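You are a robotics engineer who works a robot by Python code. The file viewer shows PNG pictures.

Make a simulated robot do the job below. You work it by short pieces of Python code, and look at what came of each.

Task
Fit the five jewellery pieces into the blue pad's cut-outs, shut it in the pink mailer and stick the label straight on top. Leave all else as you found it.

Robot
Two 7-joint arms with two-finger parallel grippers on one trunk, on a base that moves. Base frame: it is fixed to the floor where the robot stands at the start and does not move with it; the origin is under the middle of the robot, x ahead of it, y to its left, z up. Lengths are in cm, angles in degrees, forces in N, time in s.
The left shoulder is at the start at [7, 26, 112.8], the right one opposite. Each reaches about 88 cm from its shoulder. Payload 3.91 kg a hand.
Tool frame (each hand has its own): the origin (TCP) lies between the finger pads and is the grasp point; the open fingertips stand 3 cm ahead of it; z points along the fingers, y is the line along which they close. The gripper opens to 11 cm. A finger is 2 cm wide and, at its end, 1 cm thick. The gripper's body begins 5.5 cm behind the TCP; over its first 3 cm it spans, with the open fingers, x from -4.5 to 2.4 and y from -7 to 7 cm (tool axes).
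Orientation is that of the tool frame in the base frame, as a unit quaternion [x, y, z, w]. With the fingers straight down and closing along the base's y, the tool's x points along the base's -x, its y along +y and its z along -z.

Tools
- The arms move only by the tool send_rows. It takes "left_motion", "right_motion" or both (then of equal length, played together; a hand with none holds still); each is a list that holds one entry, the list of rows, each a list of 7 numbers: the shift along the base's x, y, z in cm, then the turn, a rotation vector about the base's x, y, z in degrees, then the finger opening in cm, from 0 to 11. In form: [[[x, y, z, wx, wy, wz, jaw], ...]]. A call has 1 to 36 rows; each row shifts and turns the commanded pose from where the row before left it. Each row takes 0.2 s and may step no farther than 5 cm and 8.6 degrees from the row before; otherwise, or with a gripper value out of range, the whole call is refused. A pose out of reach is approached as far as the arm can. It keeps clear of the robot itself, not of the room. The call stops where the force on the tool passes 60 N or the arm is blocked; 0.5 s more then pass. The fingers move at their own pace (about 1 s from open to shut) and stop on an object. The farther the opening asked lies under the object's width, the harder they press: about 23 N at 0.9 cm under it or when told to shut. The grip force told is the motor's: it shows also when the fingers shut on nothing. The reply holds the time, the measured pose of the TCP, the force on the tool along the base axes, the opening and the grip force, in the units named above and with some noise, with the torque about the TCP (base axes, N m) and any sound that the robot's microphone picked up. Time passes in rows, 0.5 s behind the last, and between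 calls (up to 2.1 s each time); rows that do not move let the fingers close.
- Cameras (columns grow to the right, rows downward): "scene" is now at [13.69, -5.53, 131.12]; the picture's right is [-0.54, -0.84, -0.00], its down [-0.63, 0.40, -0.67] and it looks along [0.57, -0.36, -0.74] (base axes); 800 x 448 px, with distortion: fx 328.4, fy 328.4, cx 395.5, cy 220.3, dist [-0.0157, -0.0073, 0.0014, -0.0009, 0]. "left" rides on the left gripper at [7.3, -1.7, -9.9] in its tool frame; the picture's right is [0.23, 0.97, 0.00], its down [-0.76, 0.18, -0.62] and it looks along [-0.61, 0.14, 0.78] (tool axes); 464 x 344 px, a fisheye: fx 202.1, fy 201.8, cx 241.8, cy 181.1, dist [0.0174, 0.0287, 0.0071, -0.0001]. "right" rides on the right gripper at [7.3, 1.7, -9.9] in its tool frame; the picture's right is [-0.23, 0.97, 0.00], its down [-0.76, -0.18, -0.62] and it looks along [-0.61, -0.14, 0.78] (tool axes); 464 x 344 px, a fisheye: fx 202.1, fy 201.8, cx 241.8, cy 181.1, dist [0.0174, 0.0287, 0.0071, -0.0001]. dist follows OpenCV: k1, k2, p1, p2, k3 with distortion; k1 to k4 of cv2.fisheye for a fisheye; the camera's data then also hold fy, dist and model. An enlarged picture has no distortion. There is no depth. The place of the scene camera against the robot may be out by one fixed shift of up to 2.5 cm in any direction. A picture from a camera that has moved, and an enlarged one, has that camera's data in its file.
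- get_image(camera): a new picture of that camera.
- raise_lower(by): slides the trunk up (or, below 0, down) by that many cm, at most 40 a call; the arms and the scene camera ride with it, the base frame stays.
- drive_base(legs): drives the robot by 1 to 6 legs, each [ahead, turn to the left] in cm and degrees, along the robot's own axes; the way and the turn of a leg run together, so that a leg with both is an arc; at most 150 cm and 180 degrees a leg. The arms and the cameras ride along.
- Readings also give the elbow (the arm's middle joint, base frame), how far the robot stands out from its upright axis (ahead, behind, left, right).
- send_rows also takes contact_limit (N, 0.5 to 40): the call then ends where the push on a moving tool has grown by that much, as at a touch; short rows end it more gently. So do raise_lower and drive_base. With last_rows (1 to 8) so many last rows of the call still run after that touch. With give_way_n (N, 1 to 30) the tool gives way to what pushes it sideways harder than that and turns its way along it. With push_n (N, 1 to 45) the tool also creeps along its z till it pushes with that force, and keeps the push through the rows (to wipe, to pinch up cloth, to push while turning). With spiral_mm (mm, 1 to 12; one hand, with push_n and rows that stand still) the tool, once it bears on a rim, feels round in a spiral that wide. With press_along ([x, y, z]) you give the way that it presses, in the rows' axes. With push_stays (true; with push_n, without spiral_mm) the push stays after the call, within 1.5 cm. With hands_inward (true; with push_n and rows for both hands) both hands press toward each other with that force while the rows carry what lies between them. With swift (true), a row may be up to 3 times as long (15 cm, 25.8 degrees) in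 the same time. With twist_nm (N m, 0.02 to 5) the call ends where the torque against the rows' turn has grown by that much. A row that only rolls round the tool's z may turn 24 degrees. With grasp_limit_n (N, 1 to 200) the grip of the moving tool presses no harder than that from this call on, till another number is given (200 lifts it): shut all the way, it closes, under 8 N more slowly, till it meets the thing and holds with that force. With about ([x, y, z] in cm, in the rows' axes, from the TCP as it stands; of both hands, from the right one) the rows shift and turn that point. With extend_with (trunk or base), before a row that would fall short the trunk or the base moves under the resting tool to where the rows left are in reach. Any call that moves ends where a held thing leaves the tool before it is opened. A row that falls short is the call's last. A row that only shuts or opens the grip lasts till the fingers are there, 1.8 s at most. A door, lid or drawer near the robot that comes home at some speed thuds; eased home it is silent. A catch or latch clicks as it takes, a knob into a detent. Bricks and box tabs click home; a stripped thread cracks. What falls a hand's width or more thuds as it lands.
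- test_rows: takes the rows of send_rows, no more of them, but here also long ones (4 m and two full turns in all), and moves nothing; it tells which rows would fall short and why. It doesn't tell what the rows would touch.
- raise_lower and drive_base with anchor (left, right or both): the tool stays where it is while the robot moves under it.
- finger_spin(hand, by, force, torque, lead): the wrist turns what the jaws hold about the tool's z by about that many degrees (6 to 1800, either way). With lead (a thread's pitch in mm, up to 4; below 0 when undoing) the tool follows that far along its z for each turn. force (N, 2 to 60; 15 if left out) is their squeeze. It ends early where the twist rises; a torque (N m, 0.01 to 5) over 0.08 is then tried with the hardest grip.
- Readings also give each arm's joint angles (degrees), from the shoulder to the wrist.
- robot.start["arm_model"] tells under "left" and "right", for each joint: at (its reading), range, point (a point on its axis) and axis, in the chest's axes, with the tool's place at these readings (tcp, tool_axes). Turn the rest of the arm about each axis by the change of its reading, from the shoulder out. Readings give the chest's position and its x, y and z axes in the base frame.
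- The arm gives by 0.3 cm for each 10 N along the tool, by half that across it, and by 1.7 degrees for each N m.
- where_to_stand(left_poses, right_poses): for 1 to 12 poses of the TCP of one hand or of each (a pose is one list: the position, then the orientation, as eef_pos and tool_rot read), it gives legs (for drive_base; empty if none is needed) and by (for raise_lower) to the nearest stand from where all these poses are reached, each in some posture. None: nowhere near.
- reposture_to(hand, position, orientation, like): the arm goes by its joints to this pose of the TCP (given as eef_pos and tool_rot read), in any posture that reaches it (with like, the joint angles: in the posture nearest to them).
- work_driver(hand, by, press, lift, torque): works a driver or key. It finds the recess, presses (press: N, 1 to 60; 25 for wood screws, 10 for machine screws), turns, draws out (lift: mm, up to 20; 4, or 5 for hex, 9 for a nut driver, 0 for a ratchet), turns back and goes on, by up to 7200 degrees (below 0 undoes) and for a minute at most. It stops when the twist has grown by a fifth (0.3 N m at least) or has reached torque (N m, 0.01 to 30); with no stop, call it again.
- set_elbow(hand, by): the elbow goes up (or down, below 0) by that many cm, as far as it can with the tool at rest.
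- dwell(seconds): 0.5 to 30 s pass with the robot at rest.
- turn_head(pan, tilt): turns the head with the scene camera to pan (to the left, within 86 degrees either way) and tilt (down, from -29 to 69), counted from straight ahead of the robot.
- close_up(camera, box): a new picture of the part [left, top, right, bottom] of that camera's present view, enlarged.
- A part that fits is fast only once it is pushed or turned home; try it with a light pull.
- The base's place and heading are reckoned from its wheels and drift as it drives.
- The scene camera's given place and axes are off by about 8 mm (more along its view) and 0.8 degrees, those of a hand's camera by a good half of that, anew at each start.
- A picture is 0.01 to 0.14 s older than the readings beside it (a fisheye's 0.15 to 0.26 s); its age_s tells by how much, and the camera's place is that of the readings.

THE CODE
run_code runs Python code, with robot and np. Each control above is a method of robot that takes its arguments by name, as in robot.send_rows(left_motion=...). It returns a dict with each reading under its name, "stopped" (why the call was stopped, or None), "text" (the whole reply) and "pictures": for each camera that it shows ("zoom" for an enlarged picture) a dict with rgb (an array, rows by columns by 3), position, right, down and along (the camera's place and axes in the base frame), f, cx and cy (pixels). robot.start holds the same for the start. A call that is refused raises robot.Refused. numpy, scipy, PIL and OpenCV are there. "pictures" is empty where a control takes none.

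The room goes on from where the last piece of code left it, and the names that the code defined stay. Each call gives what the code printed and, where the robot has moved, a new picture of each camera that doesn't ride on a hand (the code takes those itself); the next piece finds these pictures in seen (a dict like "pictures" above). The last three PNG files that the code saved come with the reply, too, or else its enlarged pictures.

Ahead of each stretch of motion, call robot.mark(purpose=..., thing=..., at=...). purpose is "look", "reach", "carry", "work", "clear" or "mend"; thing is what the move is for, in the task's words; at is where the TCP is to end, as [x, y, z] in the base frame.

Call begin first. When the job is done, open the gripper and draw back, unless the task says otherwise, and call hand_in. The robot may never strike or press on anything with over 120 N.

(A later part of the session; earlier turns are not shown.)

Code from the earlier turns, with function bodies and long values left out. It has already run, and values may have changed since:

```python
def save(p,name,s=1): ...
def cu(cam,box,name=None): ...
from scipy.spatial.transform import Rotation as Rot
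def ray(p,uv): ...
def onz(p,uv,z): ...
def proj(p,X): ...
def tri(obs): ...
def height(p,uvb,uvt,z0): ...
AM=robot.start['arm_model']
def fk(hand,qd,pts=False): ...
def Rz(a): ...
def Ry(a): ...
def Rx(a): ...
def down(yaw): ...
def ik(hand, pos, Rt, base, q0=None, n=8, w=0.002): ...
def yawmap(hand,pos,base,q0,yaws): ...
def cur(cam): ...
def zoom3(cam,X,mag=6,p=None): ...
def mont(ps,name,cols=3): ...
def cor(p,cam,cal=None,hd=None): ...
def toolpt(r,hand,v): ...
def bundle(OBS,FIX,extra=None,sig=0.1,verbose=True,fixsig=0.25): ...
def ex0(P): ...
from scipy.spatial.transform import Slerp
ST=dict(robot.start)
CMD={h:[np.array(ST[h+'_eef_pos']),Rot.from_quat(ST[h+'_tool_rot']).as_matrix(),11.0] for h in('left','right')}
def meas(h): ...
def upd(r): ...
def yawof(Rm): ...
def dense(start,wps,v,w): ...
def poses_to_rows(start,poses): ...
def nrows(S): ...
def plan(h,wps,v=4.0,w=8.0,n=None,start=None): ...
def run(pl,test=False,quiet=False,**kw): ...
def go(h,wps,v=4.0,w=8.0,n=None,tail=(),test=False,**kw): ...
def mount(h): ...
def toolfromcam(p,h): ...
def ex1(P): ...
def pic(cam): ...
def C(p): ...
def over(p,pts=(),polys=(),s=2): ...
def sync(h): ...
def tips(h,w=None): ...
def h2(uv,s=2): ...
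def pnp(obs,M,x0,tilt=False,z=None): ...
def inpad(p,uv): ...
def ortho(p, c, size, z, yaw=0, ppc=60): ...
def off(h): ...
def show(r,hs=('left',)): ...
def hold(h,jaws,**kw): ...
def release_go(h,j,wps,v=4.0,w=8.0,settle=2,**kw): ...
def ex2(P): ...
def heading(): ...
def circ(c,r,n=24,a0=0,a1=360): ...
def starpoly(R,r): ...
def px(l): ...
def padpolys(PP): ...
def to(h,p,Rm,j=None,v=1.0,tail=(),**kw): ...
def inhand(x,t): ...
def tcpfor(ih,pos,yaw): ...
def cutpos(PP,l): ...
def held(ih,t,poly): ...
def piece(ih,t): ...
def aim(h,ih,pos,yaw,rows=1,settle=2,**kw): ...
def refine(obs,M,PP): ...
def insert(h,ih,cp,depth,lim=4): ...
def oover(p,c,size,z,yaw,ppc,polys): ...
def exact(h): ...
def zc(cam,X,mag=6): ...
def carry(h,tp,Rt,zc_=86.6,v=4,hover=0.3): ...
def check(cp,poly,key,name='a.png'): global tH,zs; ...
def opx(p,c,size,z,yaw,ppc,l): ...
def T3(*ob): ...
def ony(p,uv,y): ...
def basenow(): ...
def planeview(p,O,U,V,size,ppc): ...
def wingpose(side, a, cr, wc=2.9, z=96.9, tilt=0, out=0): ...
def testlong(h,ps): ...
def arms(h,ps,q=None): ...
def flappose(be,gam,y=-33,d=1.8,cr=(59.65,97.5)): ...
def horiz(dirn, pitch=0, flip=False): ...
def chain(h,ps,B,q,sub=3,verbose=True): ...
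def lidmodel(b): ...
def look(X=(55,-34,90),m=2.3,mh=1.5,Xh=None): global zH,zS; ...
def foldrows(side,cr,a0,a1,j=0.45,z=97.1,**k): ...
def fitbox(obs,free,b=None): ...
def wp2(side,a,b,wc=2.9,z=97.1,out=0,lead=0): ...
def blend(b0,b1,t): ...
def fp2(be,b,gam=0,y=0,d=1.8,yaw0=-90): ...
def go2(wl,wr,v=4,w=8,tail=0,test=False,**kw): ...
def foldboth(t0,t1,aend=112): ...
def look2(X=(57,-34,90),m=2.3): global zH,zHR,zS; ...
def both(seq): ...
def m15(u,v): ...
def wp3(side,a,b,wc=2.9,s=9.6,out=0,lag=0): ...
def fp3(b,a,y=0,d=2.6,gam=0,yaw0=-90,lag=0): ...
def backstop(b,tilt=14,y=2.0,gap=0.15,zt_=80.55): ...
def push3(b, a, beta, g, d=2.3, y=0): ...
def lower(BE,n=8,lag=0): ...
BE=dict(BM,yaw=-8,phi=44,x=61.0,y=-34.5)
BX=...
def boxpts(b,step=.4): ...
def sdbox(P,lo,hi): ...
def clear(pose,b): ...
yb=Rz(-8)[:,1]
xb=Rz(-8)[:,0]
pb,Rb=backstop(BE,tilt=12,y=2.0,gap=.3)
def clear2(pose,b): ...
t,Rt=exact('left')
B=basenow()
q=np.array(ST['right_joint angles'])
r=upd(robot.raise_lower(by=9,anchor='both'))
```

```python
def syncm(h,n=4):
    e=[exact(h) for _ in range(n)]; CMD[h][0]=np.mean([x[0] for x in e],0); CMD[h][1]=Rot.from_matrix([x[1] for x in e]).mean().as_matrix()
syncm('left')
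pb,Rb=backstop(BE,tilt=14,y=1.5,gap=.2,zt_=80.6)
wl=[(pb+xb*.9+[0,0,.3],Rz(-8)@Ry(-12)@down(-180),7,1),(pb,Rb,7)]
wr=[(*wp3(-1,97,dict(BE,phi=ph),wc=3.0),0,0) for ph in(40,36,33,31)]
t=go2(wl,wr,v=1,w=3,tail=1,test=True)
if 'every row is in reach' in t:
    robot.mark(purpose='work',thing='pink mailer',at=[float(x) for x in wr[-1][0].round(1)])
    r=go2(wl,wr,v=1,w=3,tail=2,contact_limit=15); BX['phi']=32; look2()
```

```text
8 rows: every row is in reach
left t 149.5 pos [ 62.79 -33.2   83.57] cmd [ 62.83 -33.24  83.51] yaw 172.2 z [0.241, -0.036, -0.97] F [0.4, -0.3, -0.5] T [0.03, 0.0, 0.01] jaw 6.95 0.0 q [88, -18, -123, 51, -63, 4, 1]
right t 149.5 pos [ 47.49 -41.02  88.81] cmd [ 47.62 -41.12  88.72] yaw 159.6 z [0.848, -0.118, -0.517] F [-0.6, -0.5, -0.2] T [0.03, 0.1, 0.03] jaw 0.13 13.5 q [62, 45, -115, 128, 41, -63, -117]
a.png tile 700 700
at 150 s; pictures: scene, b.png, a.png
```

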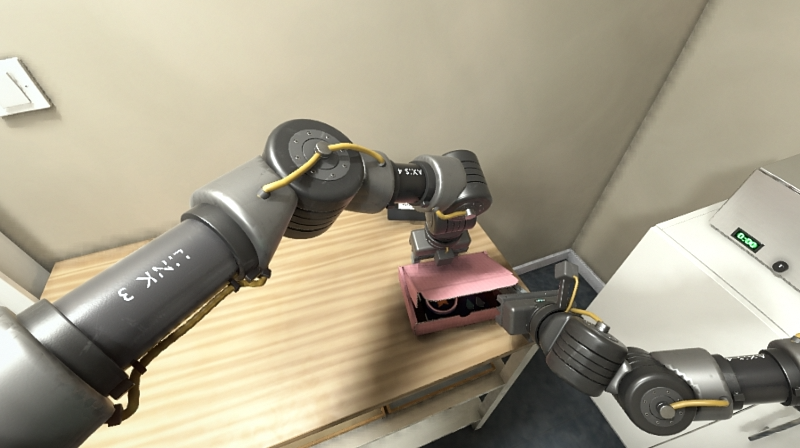

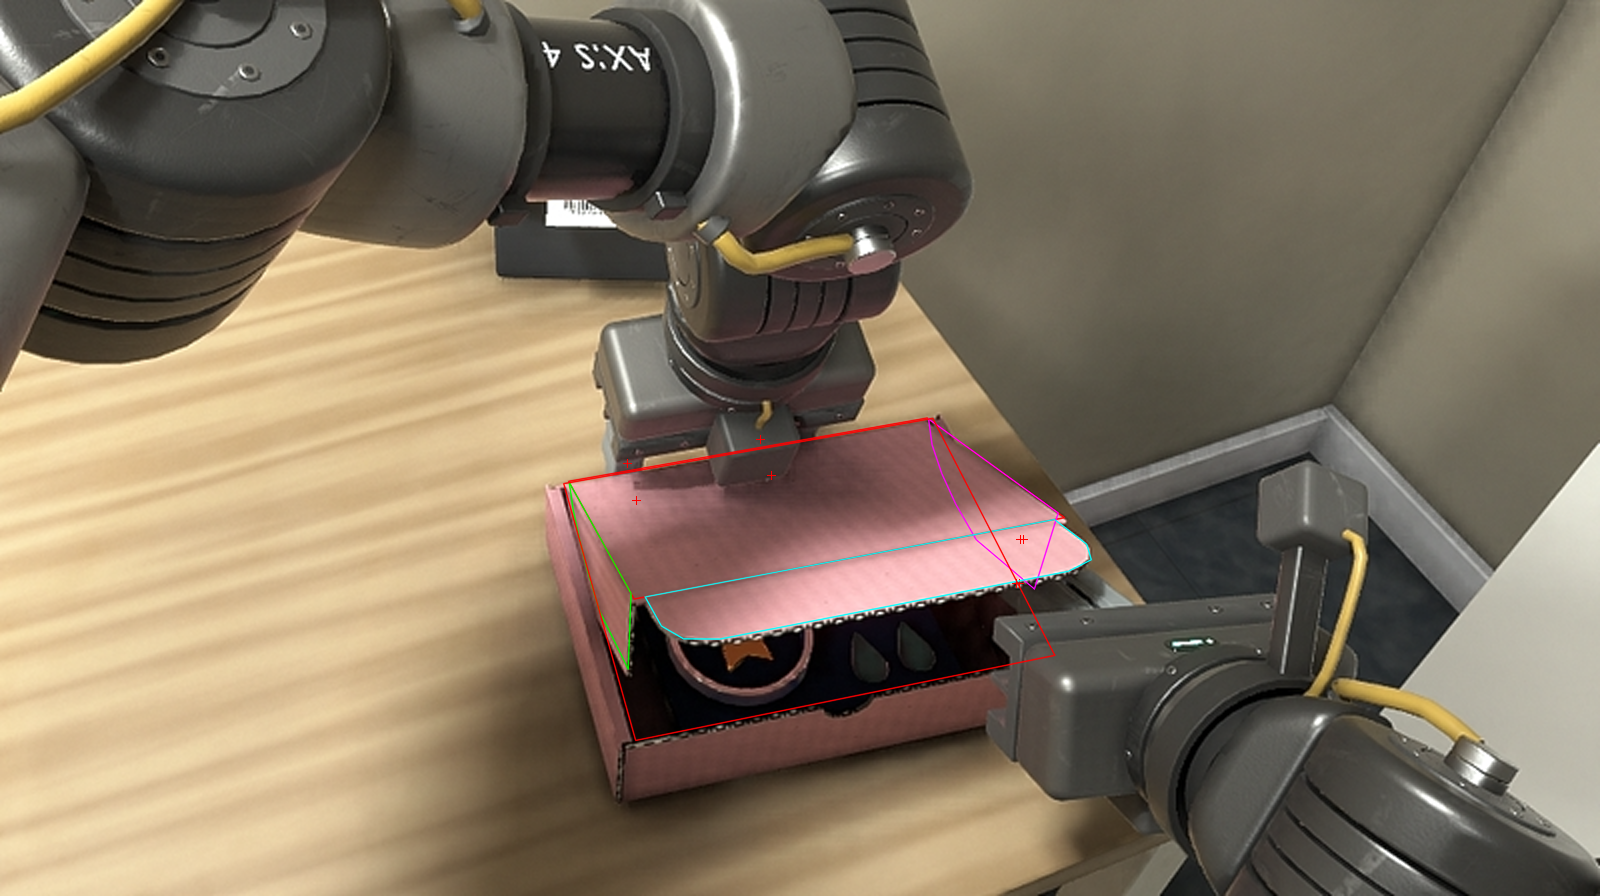

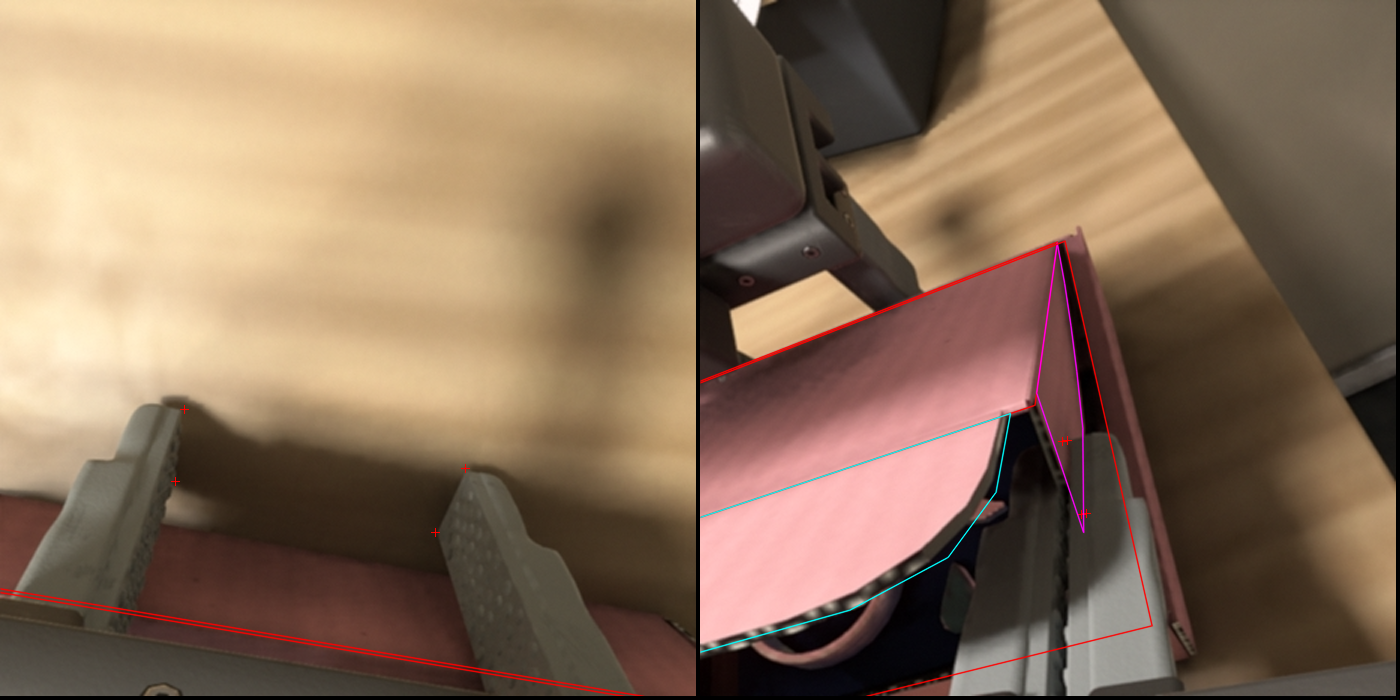

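```python
b31=dict(BE,phi=31)
pe,Re=wp3(-1,92,dict(BE,phi=34),wc=3.0,s=14,lag=3)
ps=[(CMD['right'][0],CMD['right'][1],1.8)]*3
ps+=plan('right',[(pe,Re,1.8)],v=1.5,w=4,start=[CMD['right'][0],CMD['right'][1],1.8]); ps+=[ps[-1]]
for q_ in ps[2:]: print(q_[0].round(1),clear2(q_,dict(BX,phi=32,aR=88)))
t=run({'right':ps},test=True)
if 'every row is in reach' in t:
    robot.mark(purpose='clear',thing='pink mailer',at=[float(x) for x in pe.round(1)])
    r=run({'right':ps}); show(r,('left',)); BX.update(phi=39,aR=87); look2()
```

```text
[ 47.6 -41.1  88.7] {'lid': (1.9, 5.4), 'aL': (14.8, 12.0), 'aR': (0.3, 5.9), 'aF': (1.9, 1.3), 'wall': (1.4, 6.7)}
[ 47.4 -41.1  88.9] {'lid': (1.9, 5.6), 'aL': (14.9, 12.1), 'aR': (0.3, 6.2), 'aF': (1.8, 1.5), 'wall': (1.6, 7.0)}
[ 46.8 -41.1  89.5] {'lid': (1.8, 6.4), 'aL': (15.0, 12.5), 'aR': (0.4, 6.9), 'aF': (1.6, 2.3), 'wall': (2.2, 8.0)}
[ 45.9 -41.   90.3] {'lid': (1.6, 7.5), 'aL': (15.2, 13.2), 'aR': (0.7, 8.0), 'aF': (1.4, 3.4), 'wall': (3.0, 9.2)}
[ 45.1 -41.   91.1] {'lid': (1.6, 8.5), 'aL': (15.4, 13.9), 'aR': (1.4, 9.0), 'aF': (1.2, 4.5), 'wall': (3.7, 10.5)}
[ 44.5 -40.9  91.7] {'lid': (1.8, 9.4), 'aL': (15.7, 14.4), 'aR': (2.1, 9.9), 'aF': (1.1, 5.3), 'wall': (4.3, 11.4)}
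[ 44.3 -40.9  91.9] {'lid': (1.9, 9.6), 'aL': (15.8, 14.6), 'aR': (2.3, 10.1), 'aF': (1.1, 5.5), 'wall': (4.6, 11.7)}
[ 44.3 -40.9  91.9] {'lid': (1.9, 9.6), 'aL': (15.8, 14.6), 'aR': (2.3, 10.1), 'aF': (1.1, 5.5), 'wall': (4.6, 11.7)}
10 rows: every row is in reach
right t 152.2 pos [ 44.07 -40.93  91.89] cmd [ 44.27 -40.91  91.93] yaw 169.2 z [0.794, -0.113, -0.597] F [-0.4, -0.1, 0.1] T [0.03, -0.04, 0.03] jaw 1.82 0.1 q [82, 46, -127, 137, 16, -70, -90]
left t 152.2 pos [ 62.81 -33.2   83.65] cmd [ 62.83 -33.24  83.51] yaw 172.3 z [0.238, -0.035, -0.971] F [0.8, 0.7, 1.7] T [-0.03, 0.2, 0.02] jaw 6.95 0.0 q [88, -18, -123, 50, -63, 4, 0]
a.png tile 700 700
at 152 s; pictures: scene, b.png, a.png
```

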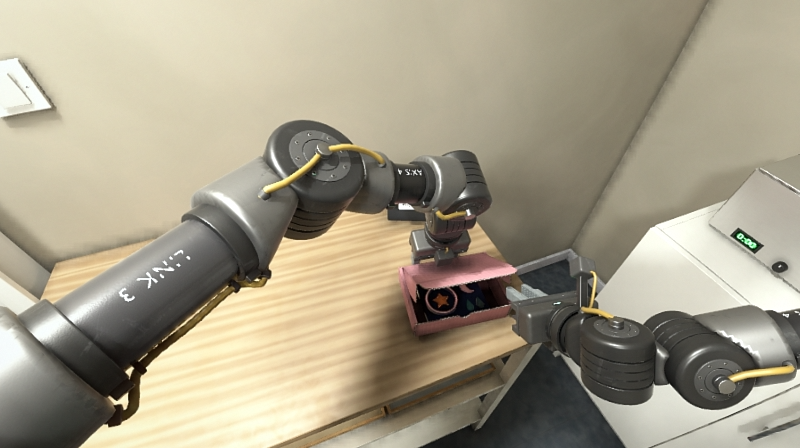

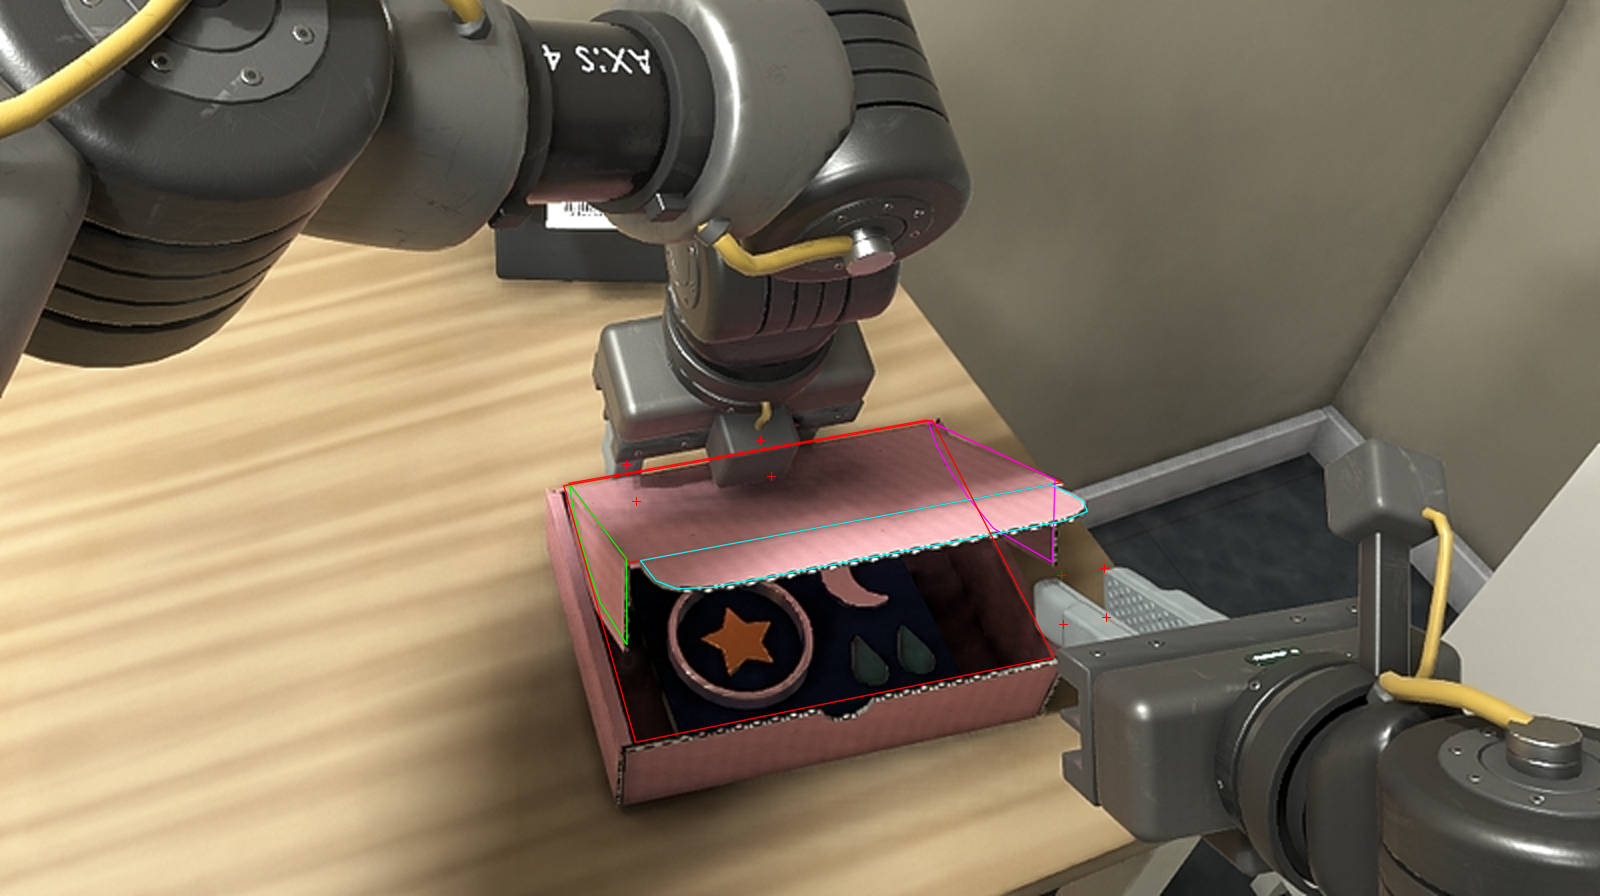

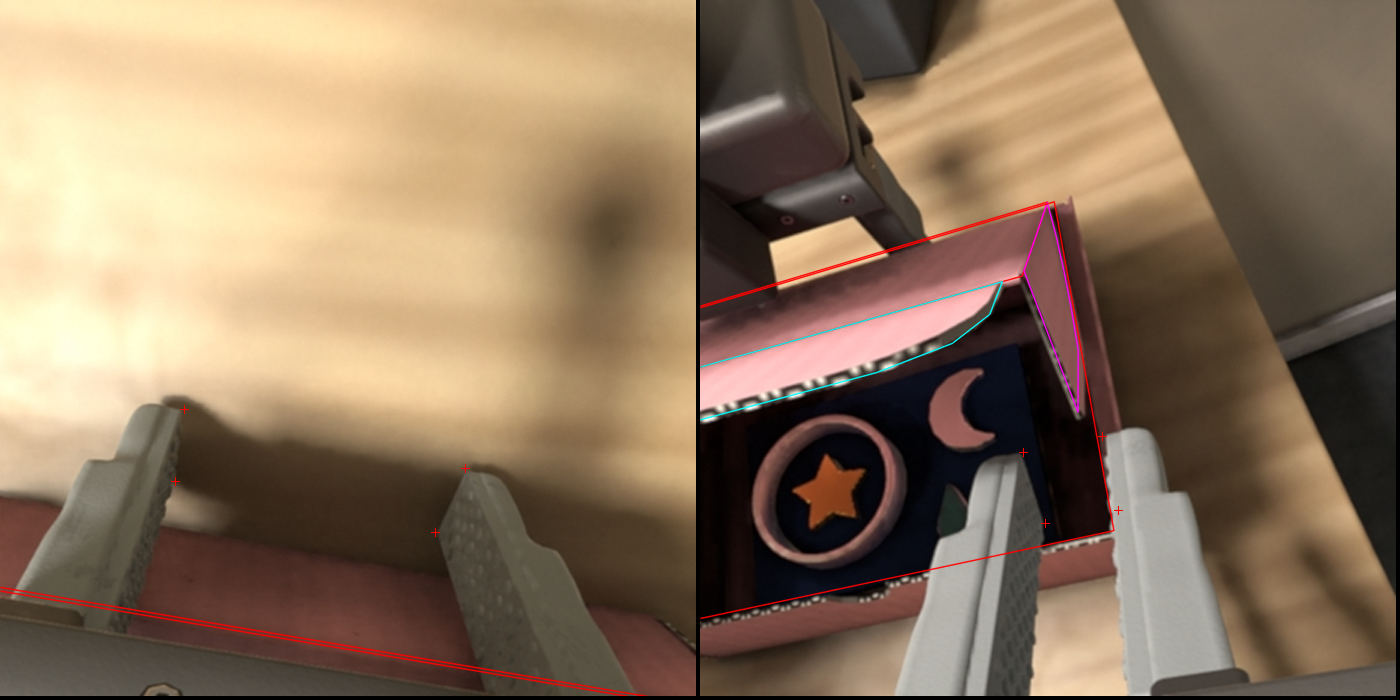

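```python
def bodypts(j):
    P=[(x,y,z) for x in(-2.4,2.4) for y in(-7,7) for z in np.linspace(-5.5,-12,8)]+[(-4.5,y,z) for y in(-1.8,1.8) for z in(-5.5,-9.5)]+[(x,y,-5.5) for x in(-2.4,2.4) for y in np.linspace(-7,7,15)]
    P+=[(x,s*(j/2+1),z) for x in(-1,1) for s in(-1,1) for z in(3,1)]+[(x,s*(j/2+1.7),z) for x in(-1,1) for s in(-1,1) for z in(1,-2,-5)]
    P+=[(4.5*np.cos(a),4.5*np.sin(a),z) for a in np.linspace(0,6.28,12) for z in(-13,-16,-19,-22)]
    return np.array(P,float)
def tabclear(pose):
    p,Rm,j=pose; return round(float(sdbox(bodypts(j)@Rm.T+p,[40.3,-50,76],[94.5,50,79.97]).min()),1)
def clear3(pose,b):
    p,Rm,j=pose; o={}
    for k,P in boxpts(b).items():
        Q=(P-p)@Rm; Qa=Q.copy(); Qa[:,1]=np.abs(Qa[:,1])
        f=np.minimum(sdbox(Qa,[-1,j/2,0],[1,j/2+1,3]),sdbox(Qa,[-1,j/2,-5.5],[1,j/2+1.6,1])).min()
        bd=min(sdbox(Q,[-2.4,-7,-12],[2.4,7,-5.5]).min(),sdbox(Q,[-4.5,-1.8,-10],[0,1.8,-5.5]).min()); o[k]=(round(float(f),1),round(float(bd),1))
    o['table']=tabclear(pose); return o
syncm('right'); b39=dict(BX,phi=38.6,aF=0)
pg,Rg=push3(b39,0,90-38.6,.2)
ppre=pg-Rg[:,2]*3.6
Rmid=Slerp([0,1],Rot.from_matrix([CMD['right'][1],Rg]))(.5).as_matrix()
tipm=wp3(-1,90,b39,wc=2.4,s=18.6)[0]+wp3(-1,90,b39,wc=2.4,s=18.6)[1][:,2]*3+yb*2.5
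wr=[(tipm-Rmid[:,2]*3,Rmid,2.4,3),(ppre,Rg,2.6)]
ps=plan('right',wr,v=3,w=8)
for q_ in ps: print(q_[0].round(1),clear3(q_,b39))
run({'right':ps},test=True)
for a in(40,50,58,62,66,70):
    p_,R_=push3(b39,a,90-38.6+a,.2); print(a,p_.round(1),clear3((p_,R_,.2),dict(b39,aF=a)))
for ph,a,be,g in[(38.6,62,110,2),(38.6,75,95,3),(36,95,80,3),(30,107,67,3),(20,105,62,3),(10,100,60,3),(10,100,55,3)]:
    b_=dict(b39,phi=ph,aF=a); p_,R_=push3(b_,a,be,g); print(ph,a,be,p_.round(1),clear3((p_,R_,g),b_))
```

```text
[ 44.  -40.8  92.1] {'lid': (3.3, 10.0), 'aL': (15.7, 14.9), 'aR': (2.8, 10.5), 'aF': (3.1, 6.0), 'wall': (4.7, 12.1), 'table': 9.4}
[ 43.7 -40.6  92.7] {'lid': (3.3, 10.5), 'aL': (15.7, 15.4), 'aR': (3.3, 11.0), 'aF': (2.6, 6.5), 'wall': (5.2, 12.7), 'table': 9.8}
[ 43.4 -40.2  93.4] {'lid': (3.5, 11.1), 'aL': (15.3, 16.0), 'aR': (3.9, 11.6), 'aF': (2.1, 7.1), 'wall': (5.9, 13.6), 'table': 10.3}
[ 43.1 -39.9  94.2] {'lid': (3.9, 11.8), 'aL': (15.0, 16.5), 'aR': (4.5, 12.3), 'aF': (1.6, 7.8), 'wall': (6.6, 14.3), 'table': 10.9}
[ 42.8 -39.5  94.9] {'lid': (4.4, 12.3), 'aL': (14.7, 17.0), 'aR': (5.1, 12.8), 'aF': (1.1, 8.4), 'wall': (7.2, 14.9), 'table': 11.4}
[ 42.6 -39.   95.5] {'lid': (4.8, 12.7), 'aL': (14.3, 17.6), 'aR': (5.6, 13.2), 'aF': (0.9, 8.9), 'wall': (7.9, 15.3), 'table': 11.9}
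[ 42.6 -38.4  96.1] {'lid': (5.2, 13.0), 'aL': (13.9, 18.1), 'aR': (6.1, 13.5), 'aF': (1.1, 9.2), 'wall': (8.4, 15.5), 'table': 12.4}
[ 42.7 -37.8  96.6] {'lid': (5.4, 13.1), 'aL': (13.5, 18.6), 'aR': (6.5, 13.6), 'aF': (1.4, 9.4), 'wall': (8.9, 15.6), 'table': 12.8}
[ 42.8 -37.2  97. ] {'lid': (5.6, 13.2), 'aL': (13.1, 19.0), 'aR': (7.0, 13.7), 'aF': (1.5, 9.4), 'wall': (9.3, 15.4), 'table': 13.2}
[ 43.1 -36.4  97.3] {'lid': (5.7, 13.1), 'aL': (12.6, 19.1), 'aR': (7.5, 13.6), 'aF': (1.6, 9.2), 'wall': (9.4, 15.2), 'table': 13.6}
[ 43.4 -35.6  97.6] {'lid': (5.7, 13.0), 'aL': (12.0, 18.8), 'aR': (8.1, 13.5), 'aF': (1.7, 9.0), 'wall': (9.6, 15.1), 'table': 14.0}
[ 43.8 -34.8  97.9] {'lid': (5.7, 12.8), 'aL': (11.6, 18.6), 'aR': (8.8, 13.4), 'aF': (1.8, 8.7), 'wall': (9.7, 15.1), 'table': 14.2}
[ 44.  -34.2  98.1] {'lid': (5.7, 12.7), 'aL': (11.1, 18.5), 'aR': (9.3, 13.4), 'aF': (1.9, 8.6), 'wall': (9.9, 15.1), 'table': 14.4}
[ 44.1 -34.   98.2] {'lid': (5.7, 12.7), 'aL': (11.0, 18.4), 'aR': (9.5, 13.4), 'aF': (2.0, 8.6), 'wall': (9.9, 15.1), 'table': 14.4}
14 rows: every row is in reach
40 [ 45.7 -32.7  92.6] {'lid': (2.3, 9.4), 'aL': (7.7, 13.8), 'aR': (8.9, 9.3), 'aF': (0.1, 5.3), 'wall': (6.2, 6.0), 'table': 5.5}
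50 [ 45.8 -32.7  91.6] {'lid': (2.3, 9.4), 'aL': (7.5, 13.1), 'aR': (8.6, 8.7), 'aF': (0.1, 5.3), 'wall': (5.4, 4.6), 'table': 3.4}
58 [ 46.  -32.8  90.9] {'lid': (2.3, 9.4), 'aL': (7.4, 12.7), 'aR': (8.3, 8.2), 'aF': (0.1, 5.3), 'wall': (4.7, 3.3), 'table': 1.5}
62 [ 46.1 -32.8  90.6] {'lid': (2.3, 9.4), 'aL': (7.4, 12.5), 'aR': (8.2, 8.0), 'aF': (0.1, 5.3), 'wall': (4.3, 2.6), 'table': 0.5}
66 [ 46.3 -32.8  90.2] {'lid': (2.3, 9.4), 'aL': (7.3, 12.3), 'aR': (8.1, 7.8), 'aF': (0.1, 5.3), 'wall': (3.8, 1.8), 'table': -0.3}
70 [ 46.5 -32.8  89.9] {'lid': (2.3, 9.4), 'aL': (7.3, 12.1), 'aR': (8.0, 7.6), 'aF': (0.1, 5.3), 'wall': (3.4, 1.2), 'table': -0.9}
38.6 62 110 [ 46.4 -32.8  89.9] {'lid': (2.3, 9.4), 'aL': (7.2, 12.6), 'aR': (8.1, 8.2), 'aF': (0.1, 5.3), 'wall': (2.7, 2.8), 'table': 0.4}
38.6 75 95 [ 46.2 -32.8  89.7] {'lid': (2.0, 9.1), 'aL': (7.3, 13.1), 'aR': (8.4, 8.8), 'aF': (0.3, 5.6), 'wall': (1.9, 5.0), 'table': 2.2}
36 95 80 [ 46.2 -32.8  89.4] {'lid': (1.4, 8.0), 'aL': (7.3, 13.3), 'aR': (8.5, 9.0), 'aF': (0.2, 6.6), 'wall': (1.6, 6.4), 'table': 3.2}
30 107 67 [ 46.  -32.8  88.8] {'lid': (1.3, 6.8), 'aL': (7.1, 12.8), 'aR': (8.1, 8.3), 'aF': (-0.0, 6.8), 'wall': (0.5, 7.3), 'table': 4.1}
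20 105 62 [ 45.4 -32.7  87. ] {'lid': (1.1, 6.3), 'aL': (7.1, 12.3), 'aR': (7.8, 7.8), 'aF': (-0.1, 6.3), 'wall': (0.7, 7.2), 'table': 3.4}
10 100 60 [ 45.  -32.6  85. ] {'lid': (0.9, 6.0), 'aL': (7.1, 12.1), 'aR': (7.7, 7.6), 'aF': (-0.2, 6.0), 'wall': (0.2, 6.5), 'table': 1.3}
10 100 55 [ 45.  -32.6  85.3] {'lid': (0.7, 5.9), 'aL': (7.0, 12.0), 'aR': (7.6, 7.4), 'aF': (-0.3, 5.9), 'wall': (0.3, 6.6), 'table': 1.4}
at 152 s; pictures: scene
```

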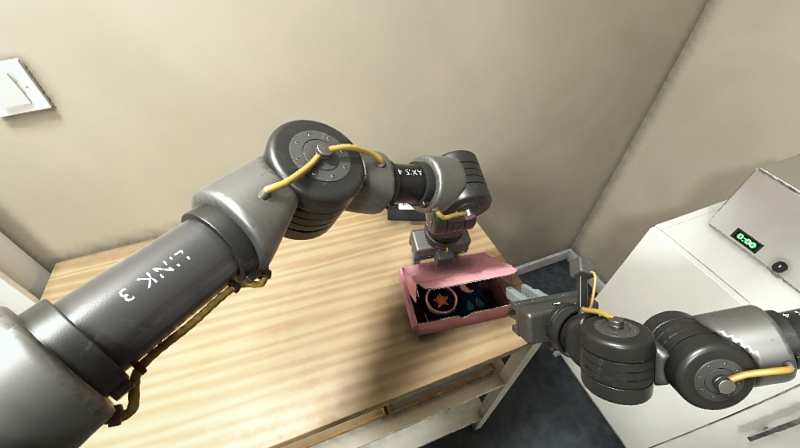

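```python
wr=[(tipm-Rmid[:,2]*3,Rmid,2.4,3),(ppre,Rg,2.6,1.2),(pg,Rg,2.2)]
ps=plan('right',wr,v=2.2,w=8); ps+=[ps[-1]]
print([clear3(q_,b39)['aF'][0] for q_ in ps])
t=run({'right':ps},test=True)
if 'every row is in reach' in t:
    robot.mark(purpose='reach',thing='pink mailer',at=[float(x) for x in pg.round(1)])
    r=run({'right':ps}); show(r,('left',)); BX.update(phi=38.6,aF=0); look2()
```

```text
[3.1, 2.6, 2.0, 1.6, 1.1, 0.9, 1.2, 1.4, 1.6, 1.6, 1.7, 1.8, 1.2, 1.1, 1.1, 1.1]
16 rows: every row is in reach
right t 156.2 pos [ 46.82 -32.99  96.17] cmd [ 46.86 -32.88  96.12] yaw 102.2 z [0.761, 0.325, -0.562] F [-0.5, -0.9, 0.0] T [0.0, -0.03, 0.02] jaw 2.42 0.1 q [90, 44, -122, 135, -3, -42, 19]
left t 156.2 pos [ 62.82 -33.21  83.64] cmd [ 62.83 -33.24  83.51] yaw 172.3 z [0.239, -0.035, -0.97] F [1.1, -0.1, 2.0] T [0.03, 0.08, 0.0] jaw 6.95 0.1 q [88, -18, -123, 50, -63, 4, 1]
a.png tile 700 700
at 156 s; pictures: scene, b.png, a.png
```

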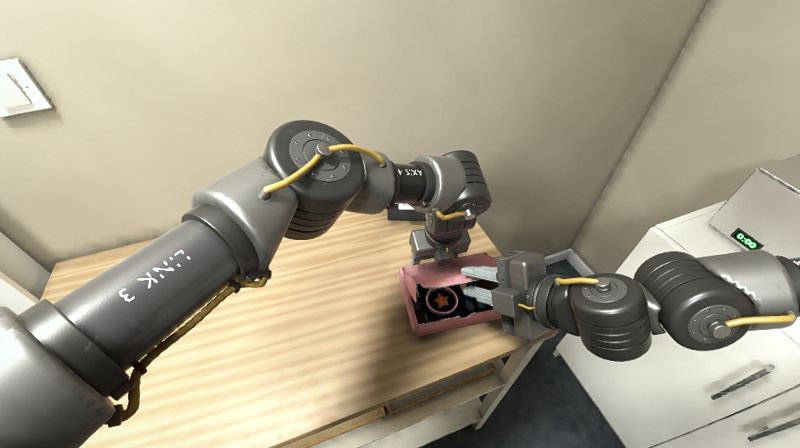

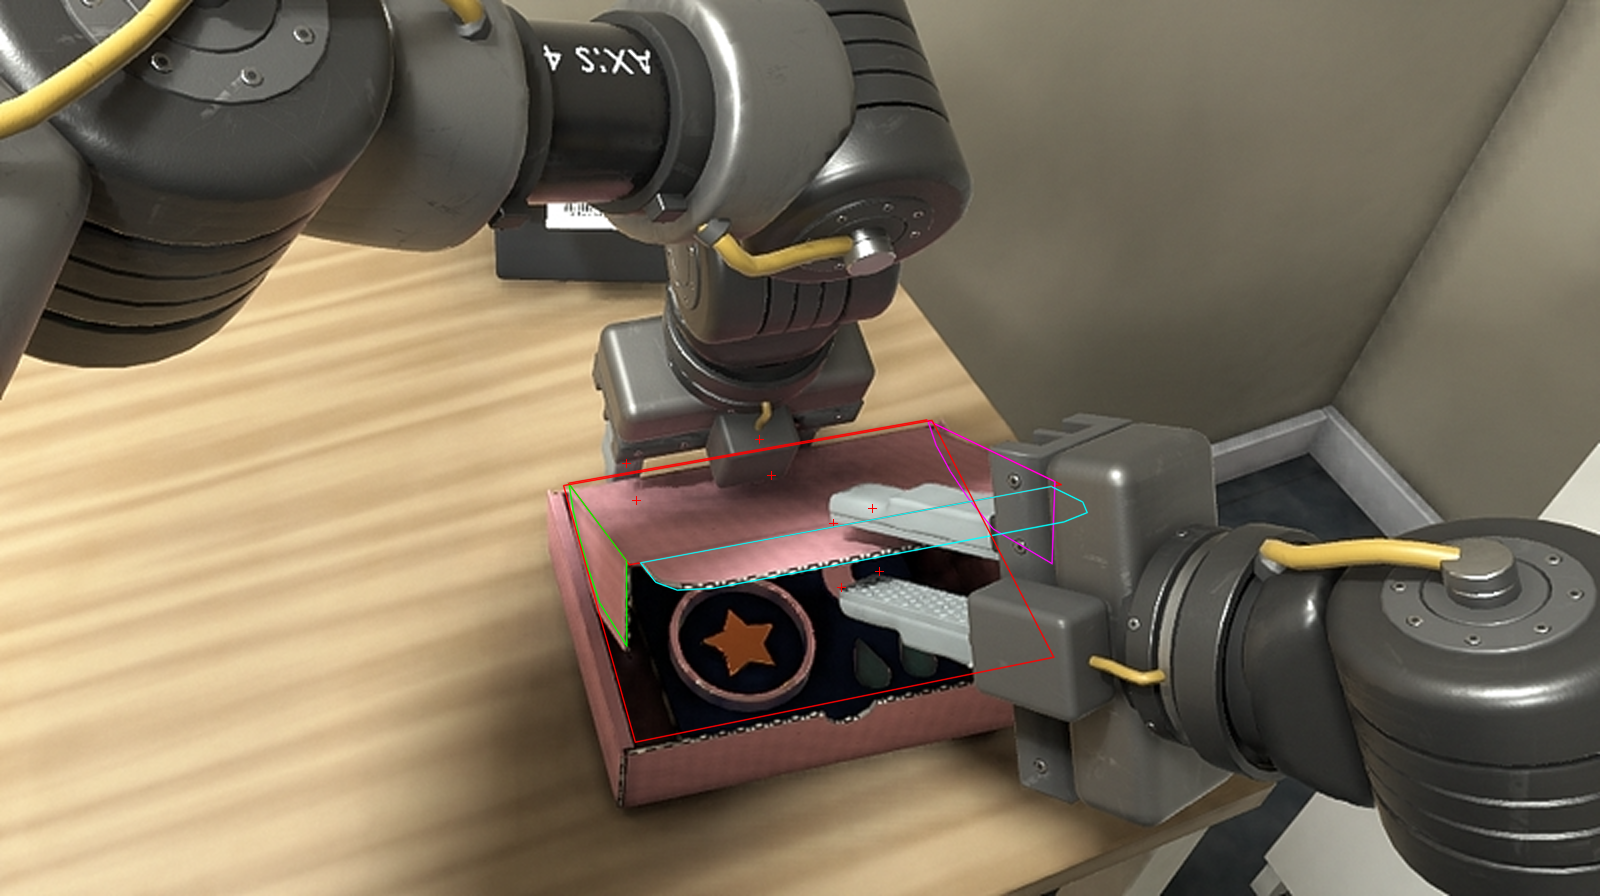

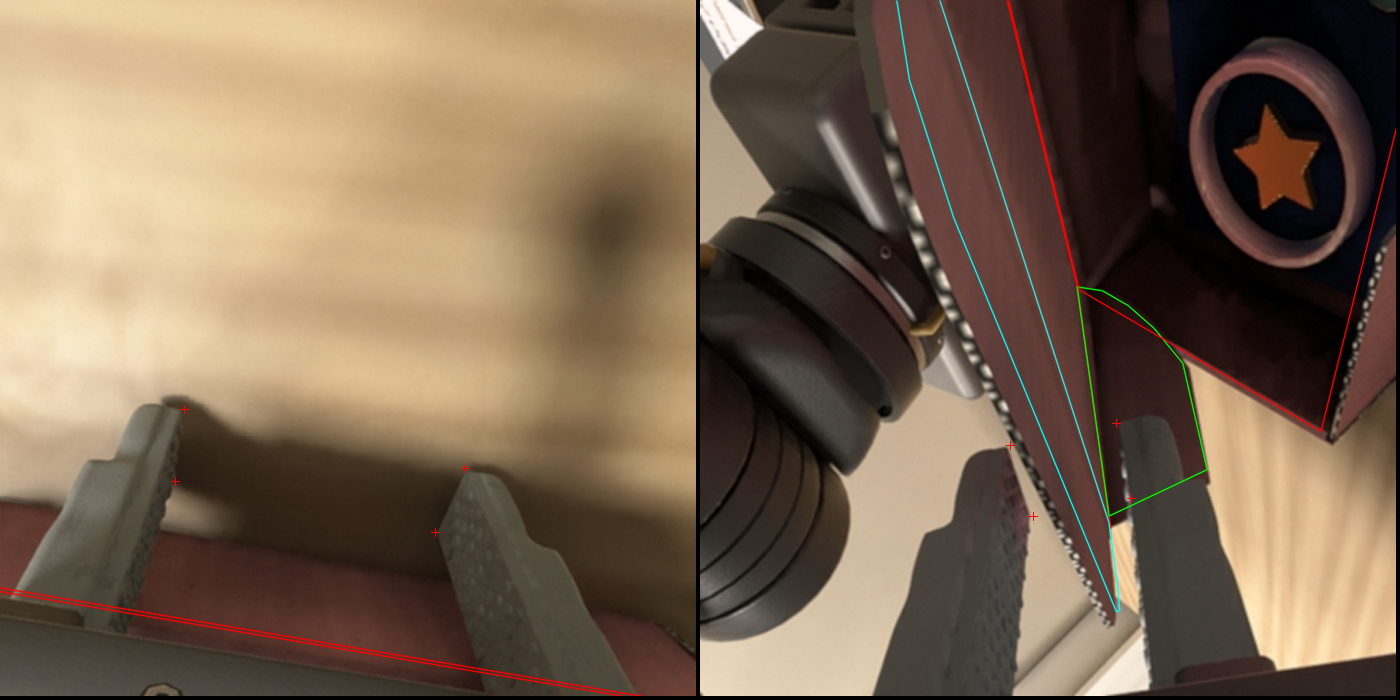

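```python
wr=[(*push3(dict(b39,phi=38.6-.6*a/56),a,90-(38.6-.6*a/56)+a,.2),0,0) for a in(8,16,24,32,40,48,56)]
ps=[(CMD['right'][0],CMD['right'][1],0)]*2+plan('right',wr,v=1.5,w=6.5,start=[CMD['right'][0],CMD['right'][1],0]); ps+=[ps[-1]]*3
t=run({'right':ps},test=True)
if 'every row is in reach' in t:
    robot.mark(purpose='work',thing='pink mailer',at=[float(x) for x in wr[-1][0].round(1)])
    r=run({'right':ps},grasp_limit_n=12,contact_limit=20); show(r,('left',)); BX.update(phi=38,aF=56); look2()
```

```text
16 rows: every row is in reach
right t 160.8 pos [ 46.01 -32.77  91.14] cmd [ 45.88 -32.74  90.94] yaw 106.1 z [0.913, 0.302, 0.274] F [0.6, -0.9, 0.8] T [-0.01, 0.14, 0.03] jaw 0.19 12.0 q [38, 40, -107, 110, 62, 7, -61]
left t 160.8 pos [ 62.81 -33.21  83.57] cmd [ 62.83 -33.24  83.51] yaw 172.2 z [0.241, -0.034, -0.97] F [0.4, 0.1, 0.2] T [-0.01, 0.02, 0.0] jaw 6.95 0.0 q [88, -18, -123, 50, -63, 4, 1]
a.png tile 700 700
at 161 s; pictures: scene, b.png, a.png
```

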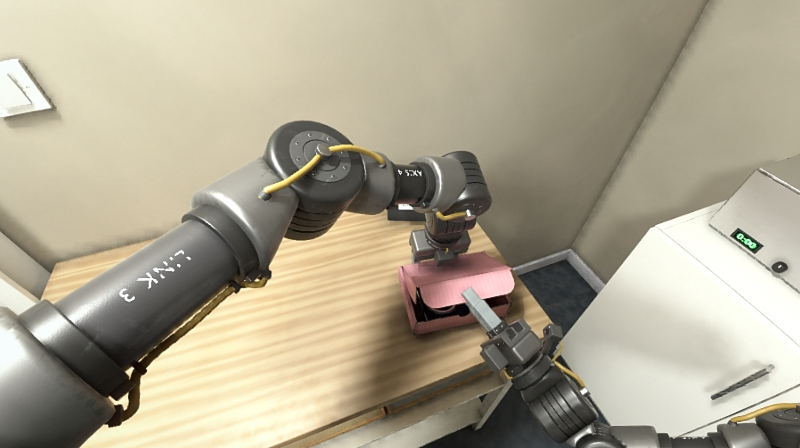

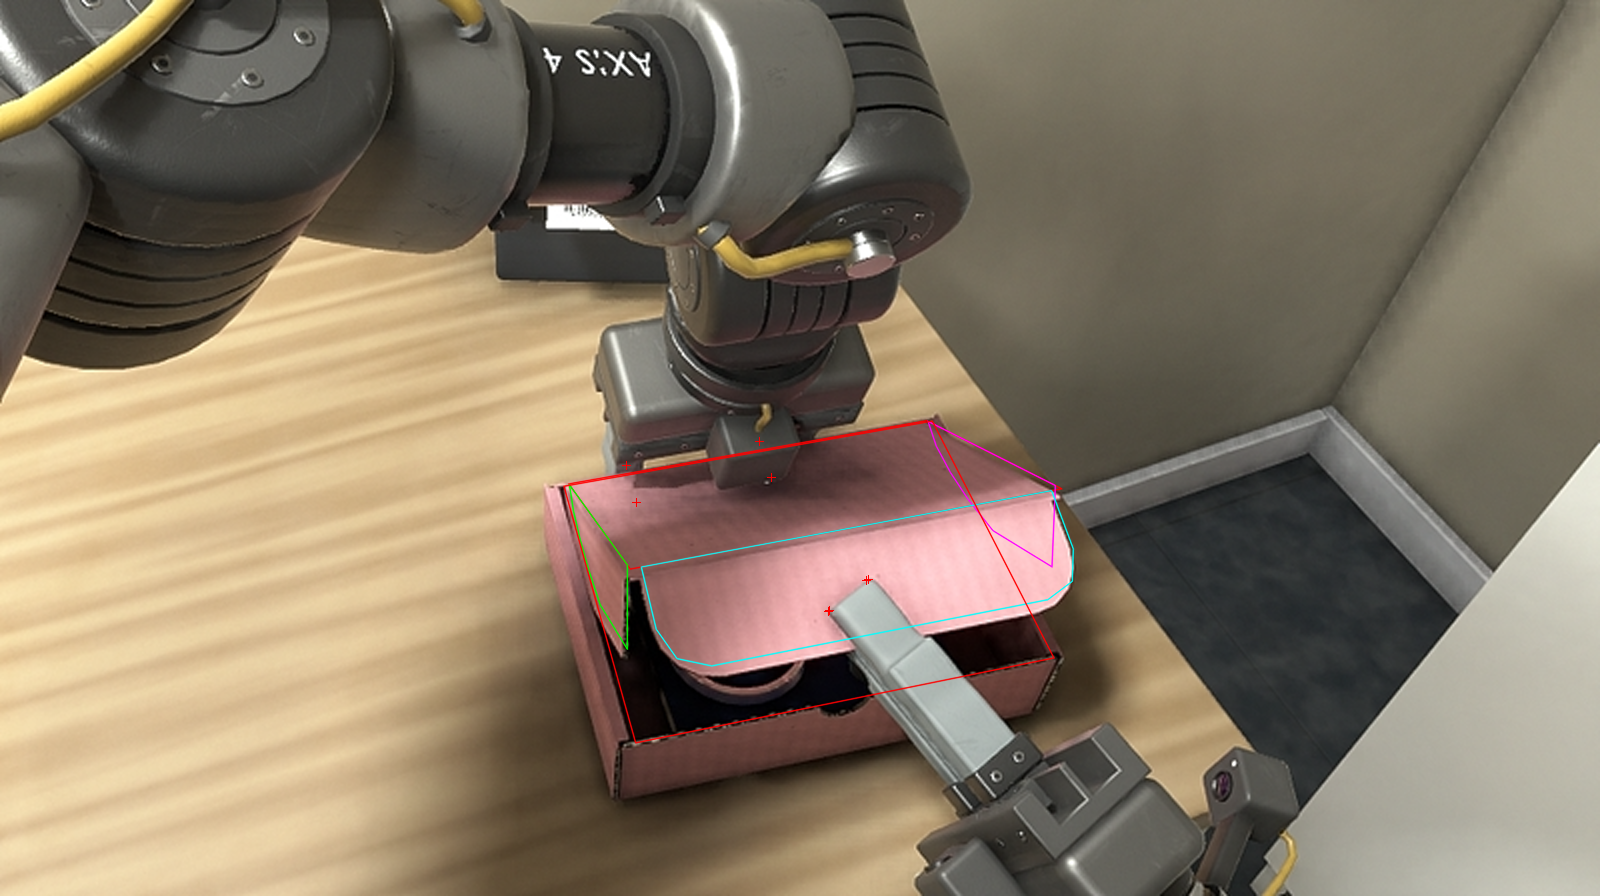

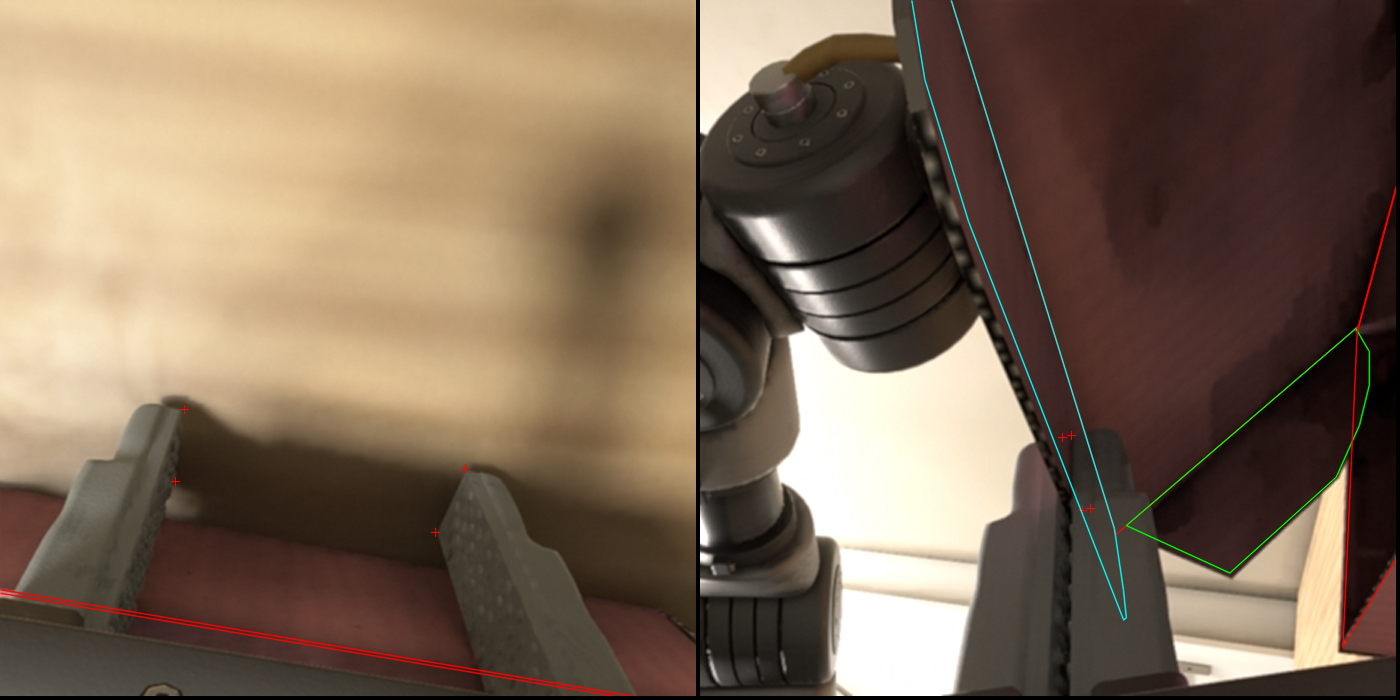

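```python
def P3(ph,a,be,g,b=None,**kw): return (*push3(dict(b or b39,phi=ph),a,be,g,**kw),g)
ps=[P3(38,57,108,.7)[:2]+(1.3,),P3(38,61,107.5,1.3),P3(38,66,106,1.3),P3(38,71,103,1.7),P3(38,76,100,1.7)]; ps+=[ps[-1]]*2
for q_ in ps: print(q_[0].round(2),clear3(q_,b39)['wall'],tabclear(q_))
t=run({'right':ps},test=True)
if 'every row is in reach' in t:
    robot.mark(purpose='work',thing='pink mailer',at=[float(x) for x in ps[-1][0].round(1)])
    r=run({'right':ps},contact_limit=20); show(r,('left',)); BX.update(phi=38,aF=76); look2()
```

```text
[ 45.97 -32.75  90.66] (3.9, 3.5) 1.5
[ 46.1  -32.77  90.25] (3.5, 3.4) 1.1
[ 46.13 -32.78  90.14] (3.4, 3.6) 1.2
[ 46.2  -32.79  89.92] (2.9, 3.9) 1.4
[ 46.23 -32.79  89.9 ] (2.9, 4.3) 1.8
[ 46.23 -32.79  89.9 ] (2.9, 4.3) 1.8
[ 46.23 -32.79  89.9 ] (2.9, 4.3) 1.8
7 rows: every row is in reach
right t 162.4 pos [ 46.22 -32.78  90.02] cmd [ 46.23 -32.79  89.9 ] yaw 106.8 z [0.941, 0.297, 0.161] F [0.2, -0.1, 1.7] T [0.0, 0.02, 0.01] jaw 1.72 0.3 q [39, 41, -107, 112, 58, 0, -58]
left t 162.4 pos [ 62.82 -33.19  83.58] cmd [ 62.83 -33.24  83.51] yaw 172.2 z [0.24, -0.034, -0.97] F [1.2, 0.1, 0.2] T [0.0, 0.02, -0.04] jaw 6.95 0.1 q [88, -18, -123, 50, -63, 4, 1]
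a.png tile 700 700
at 162 s; pictures: scene, b.png, a.png
```

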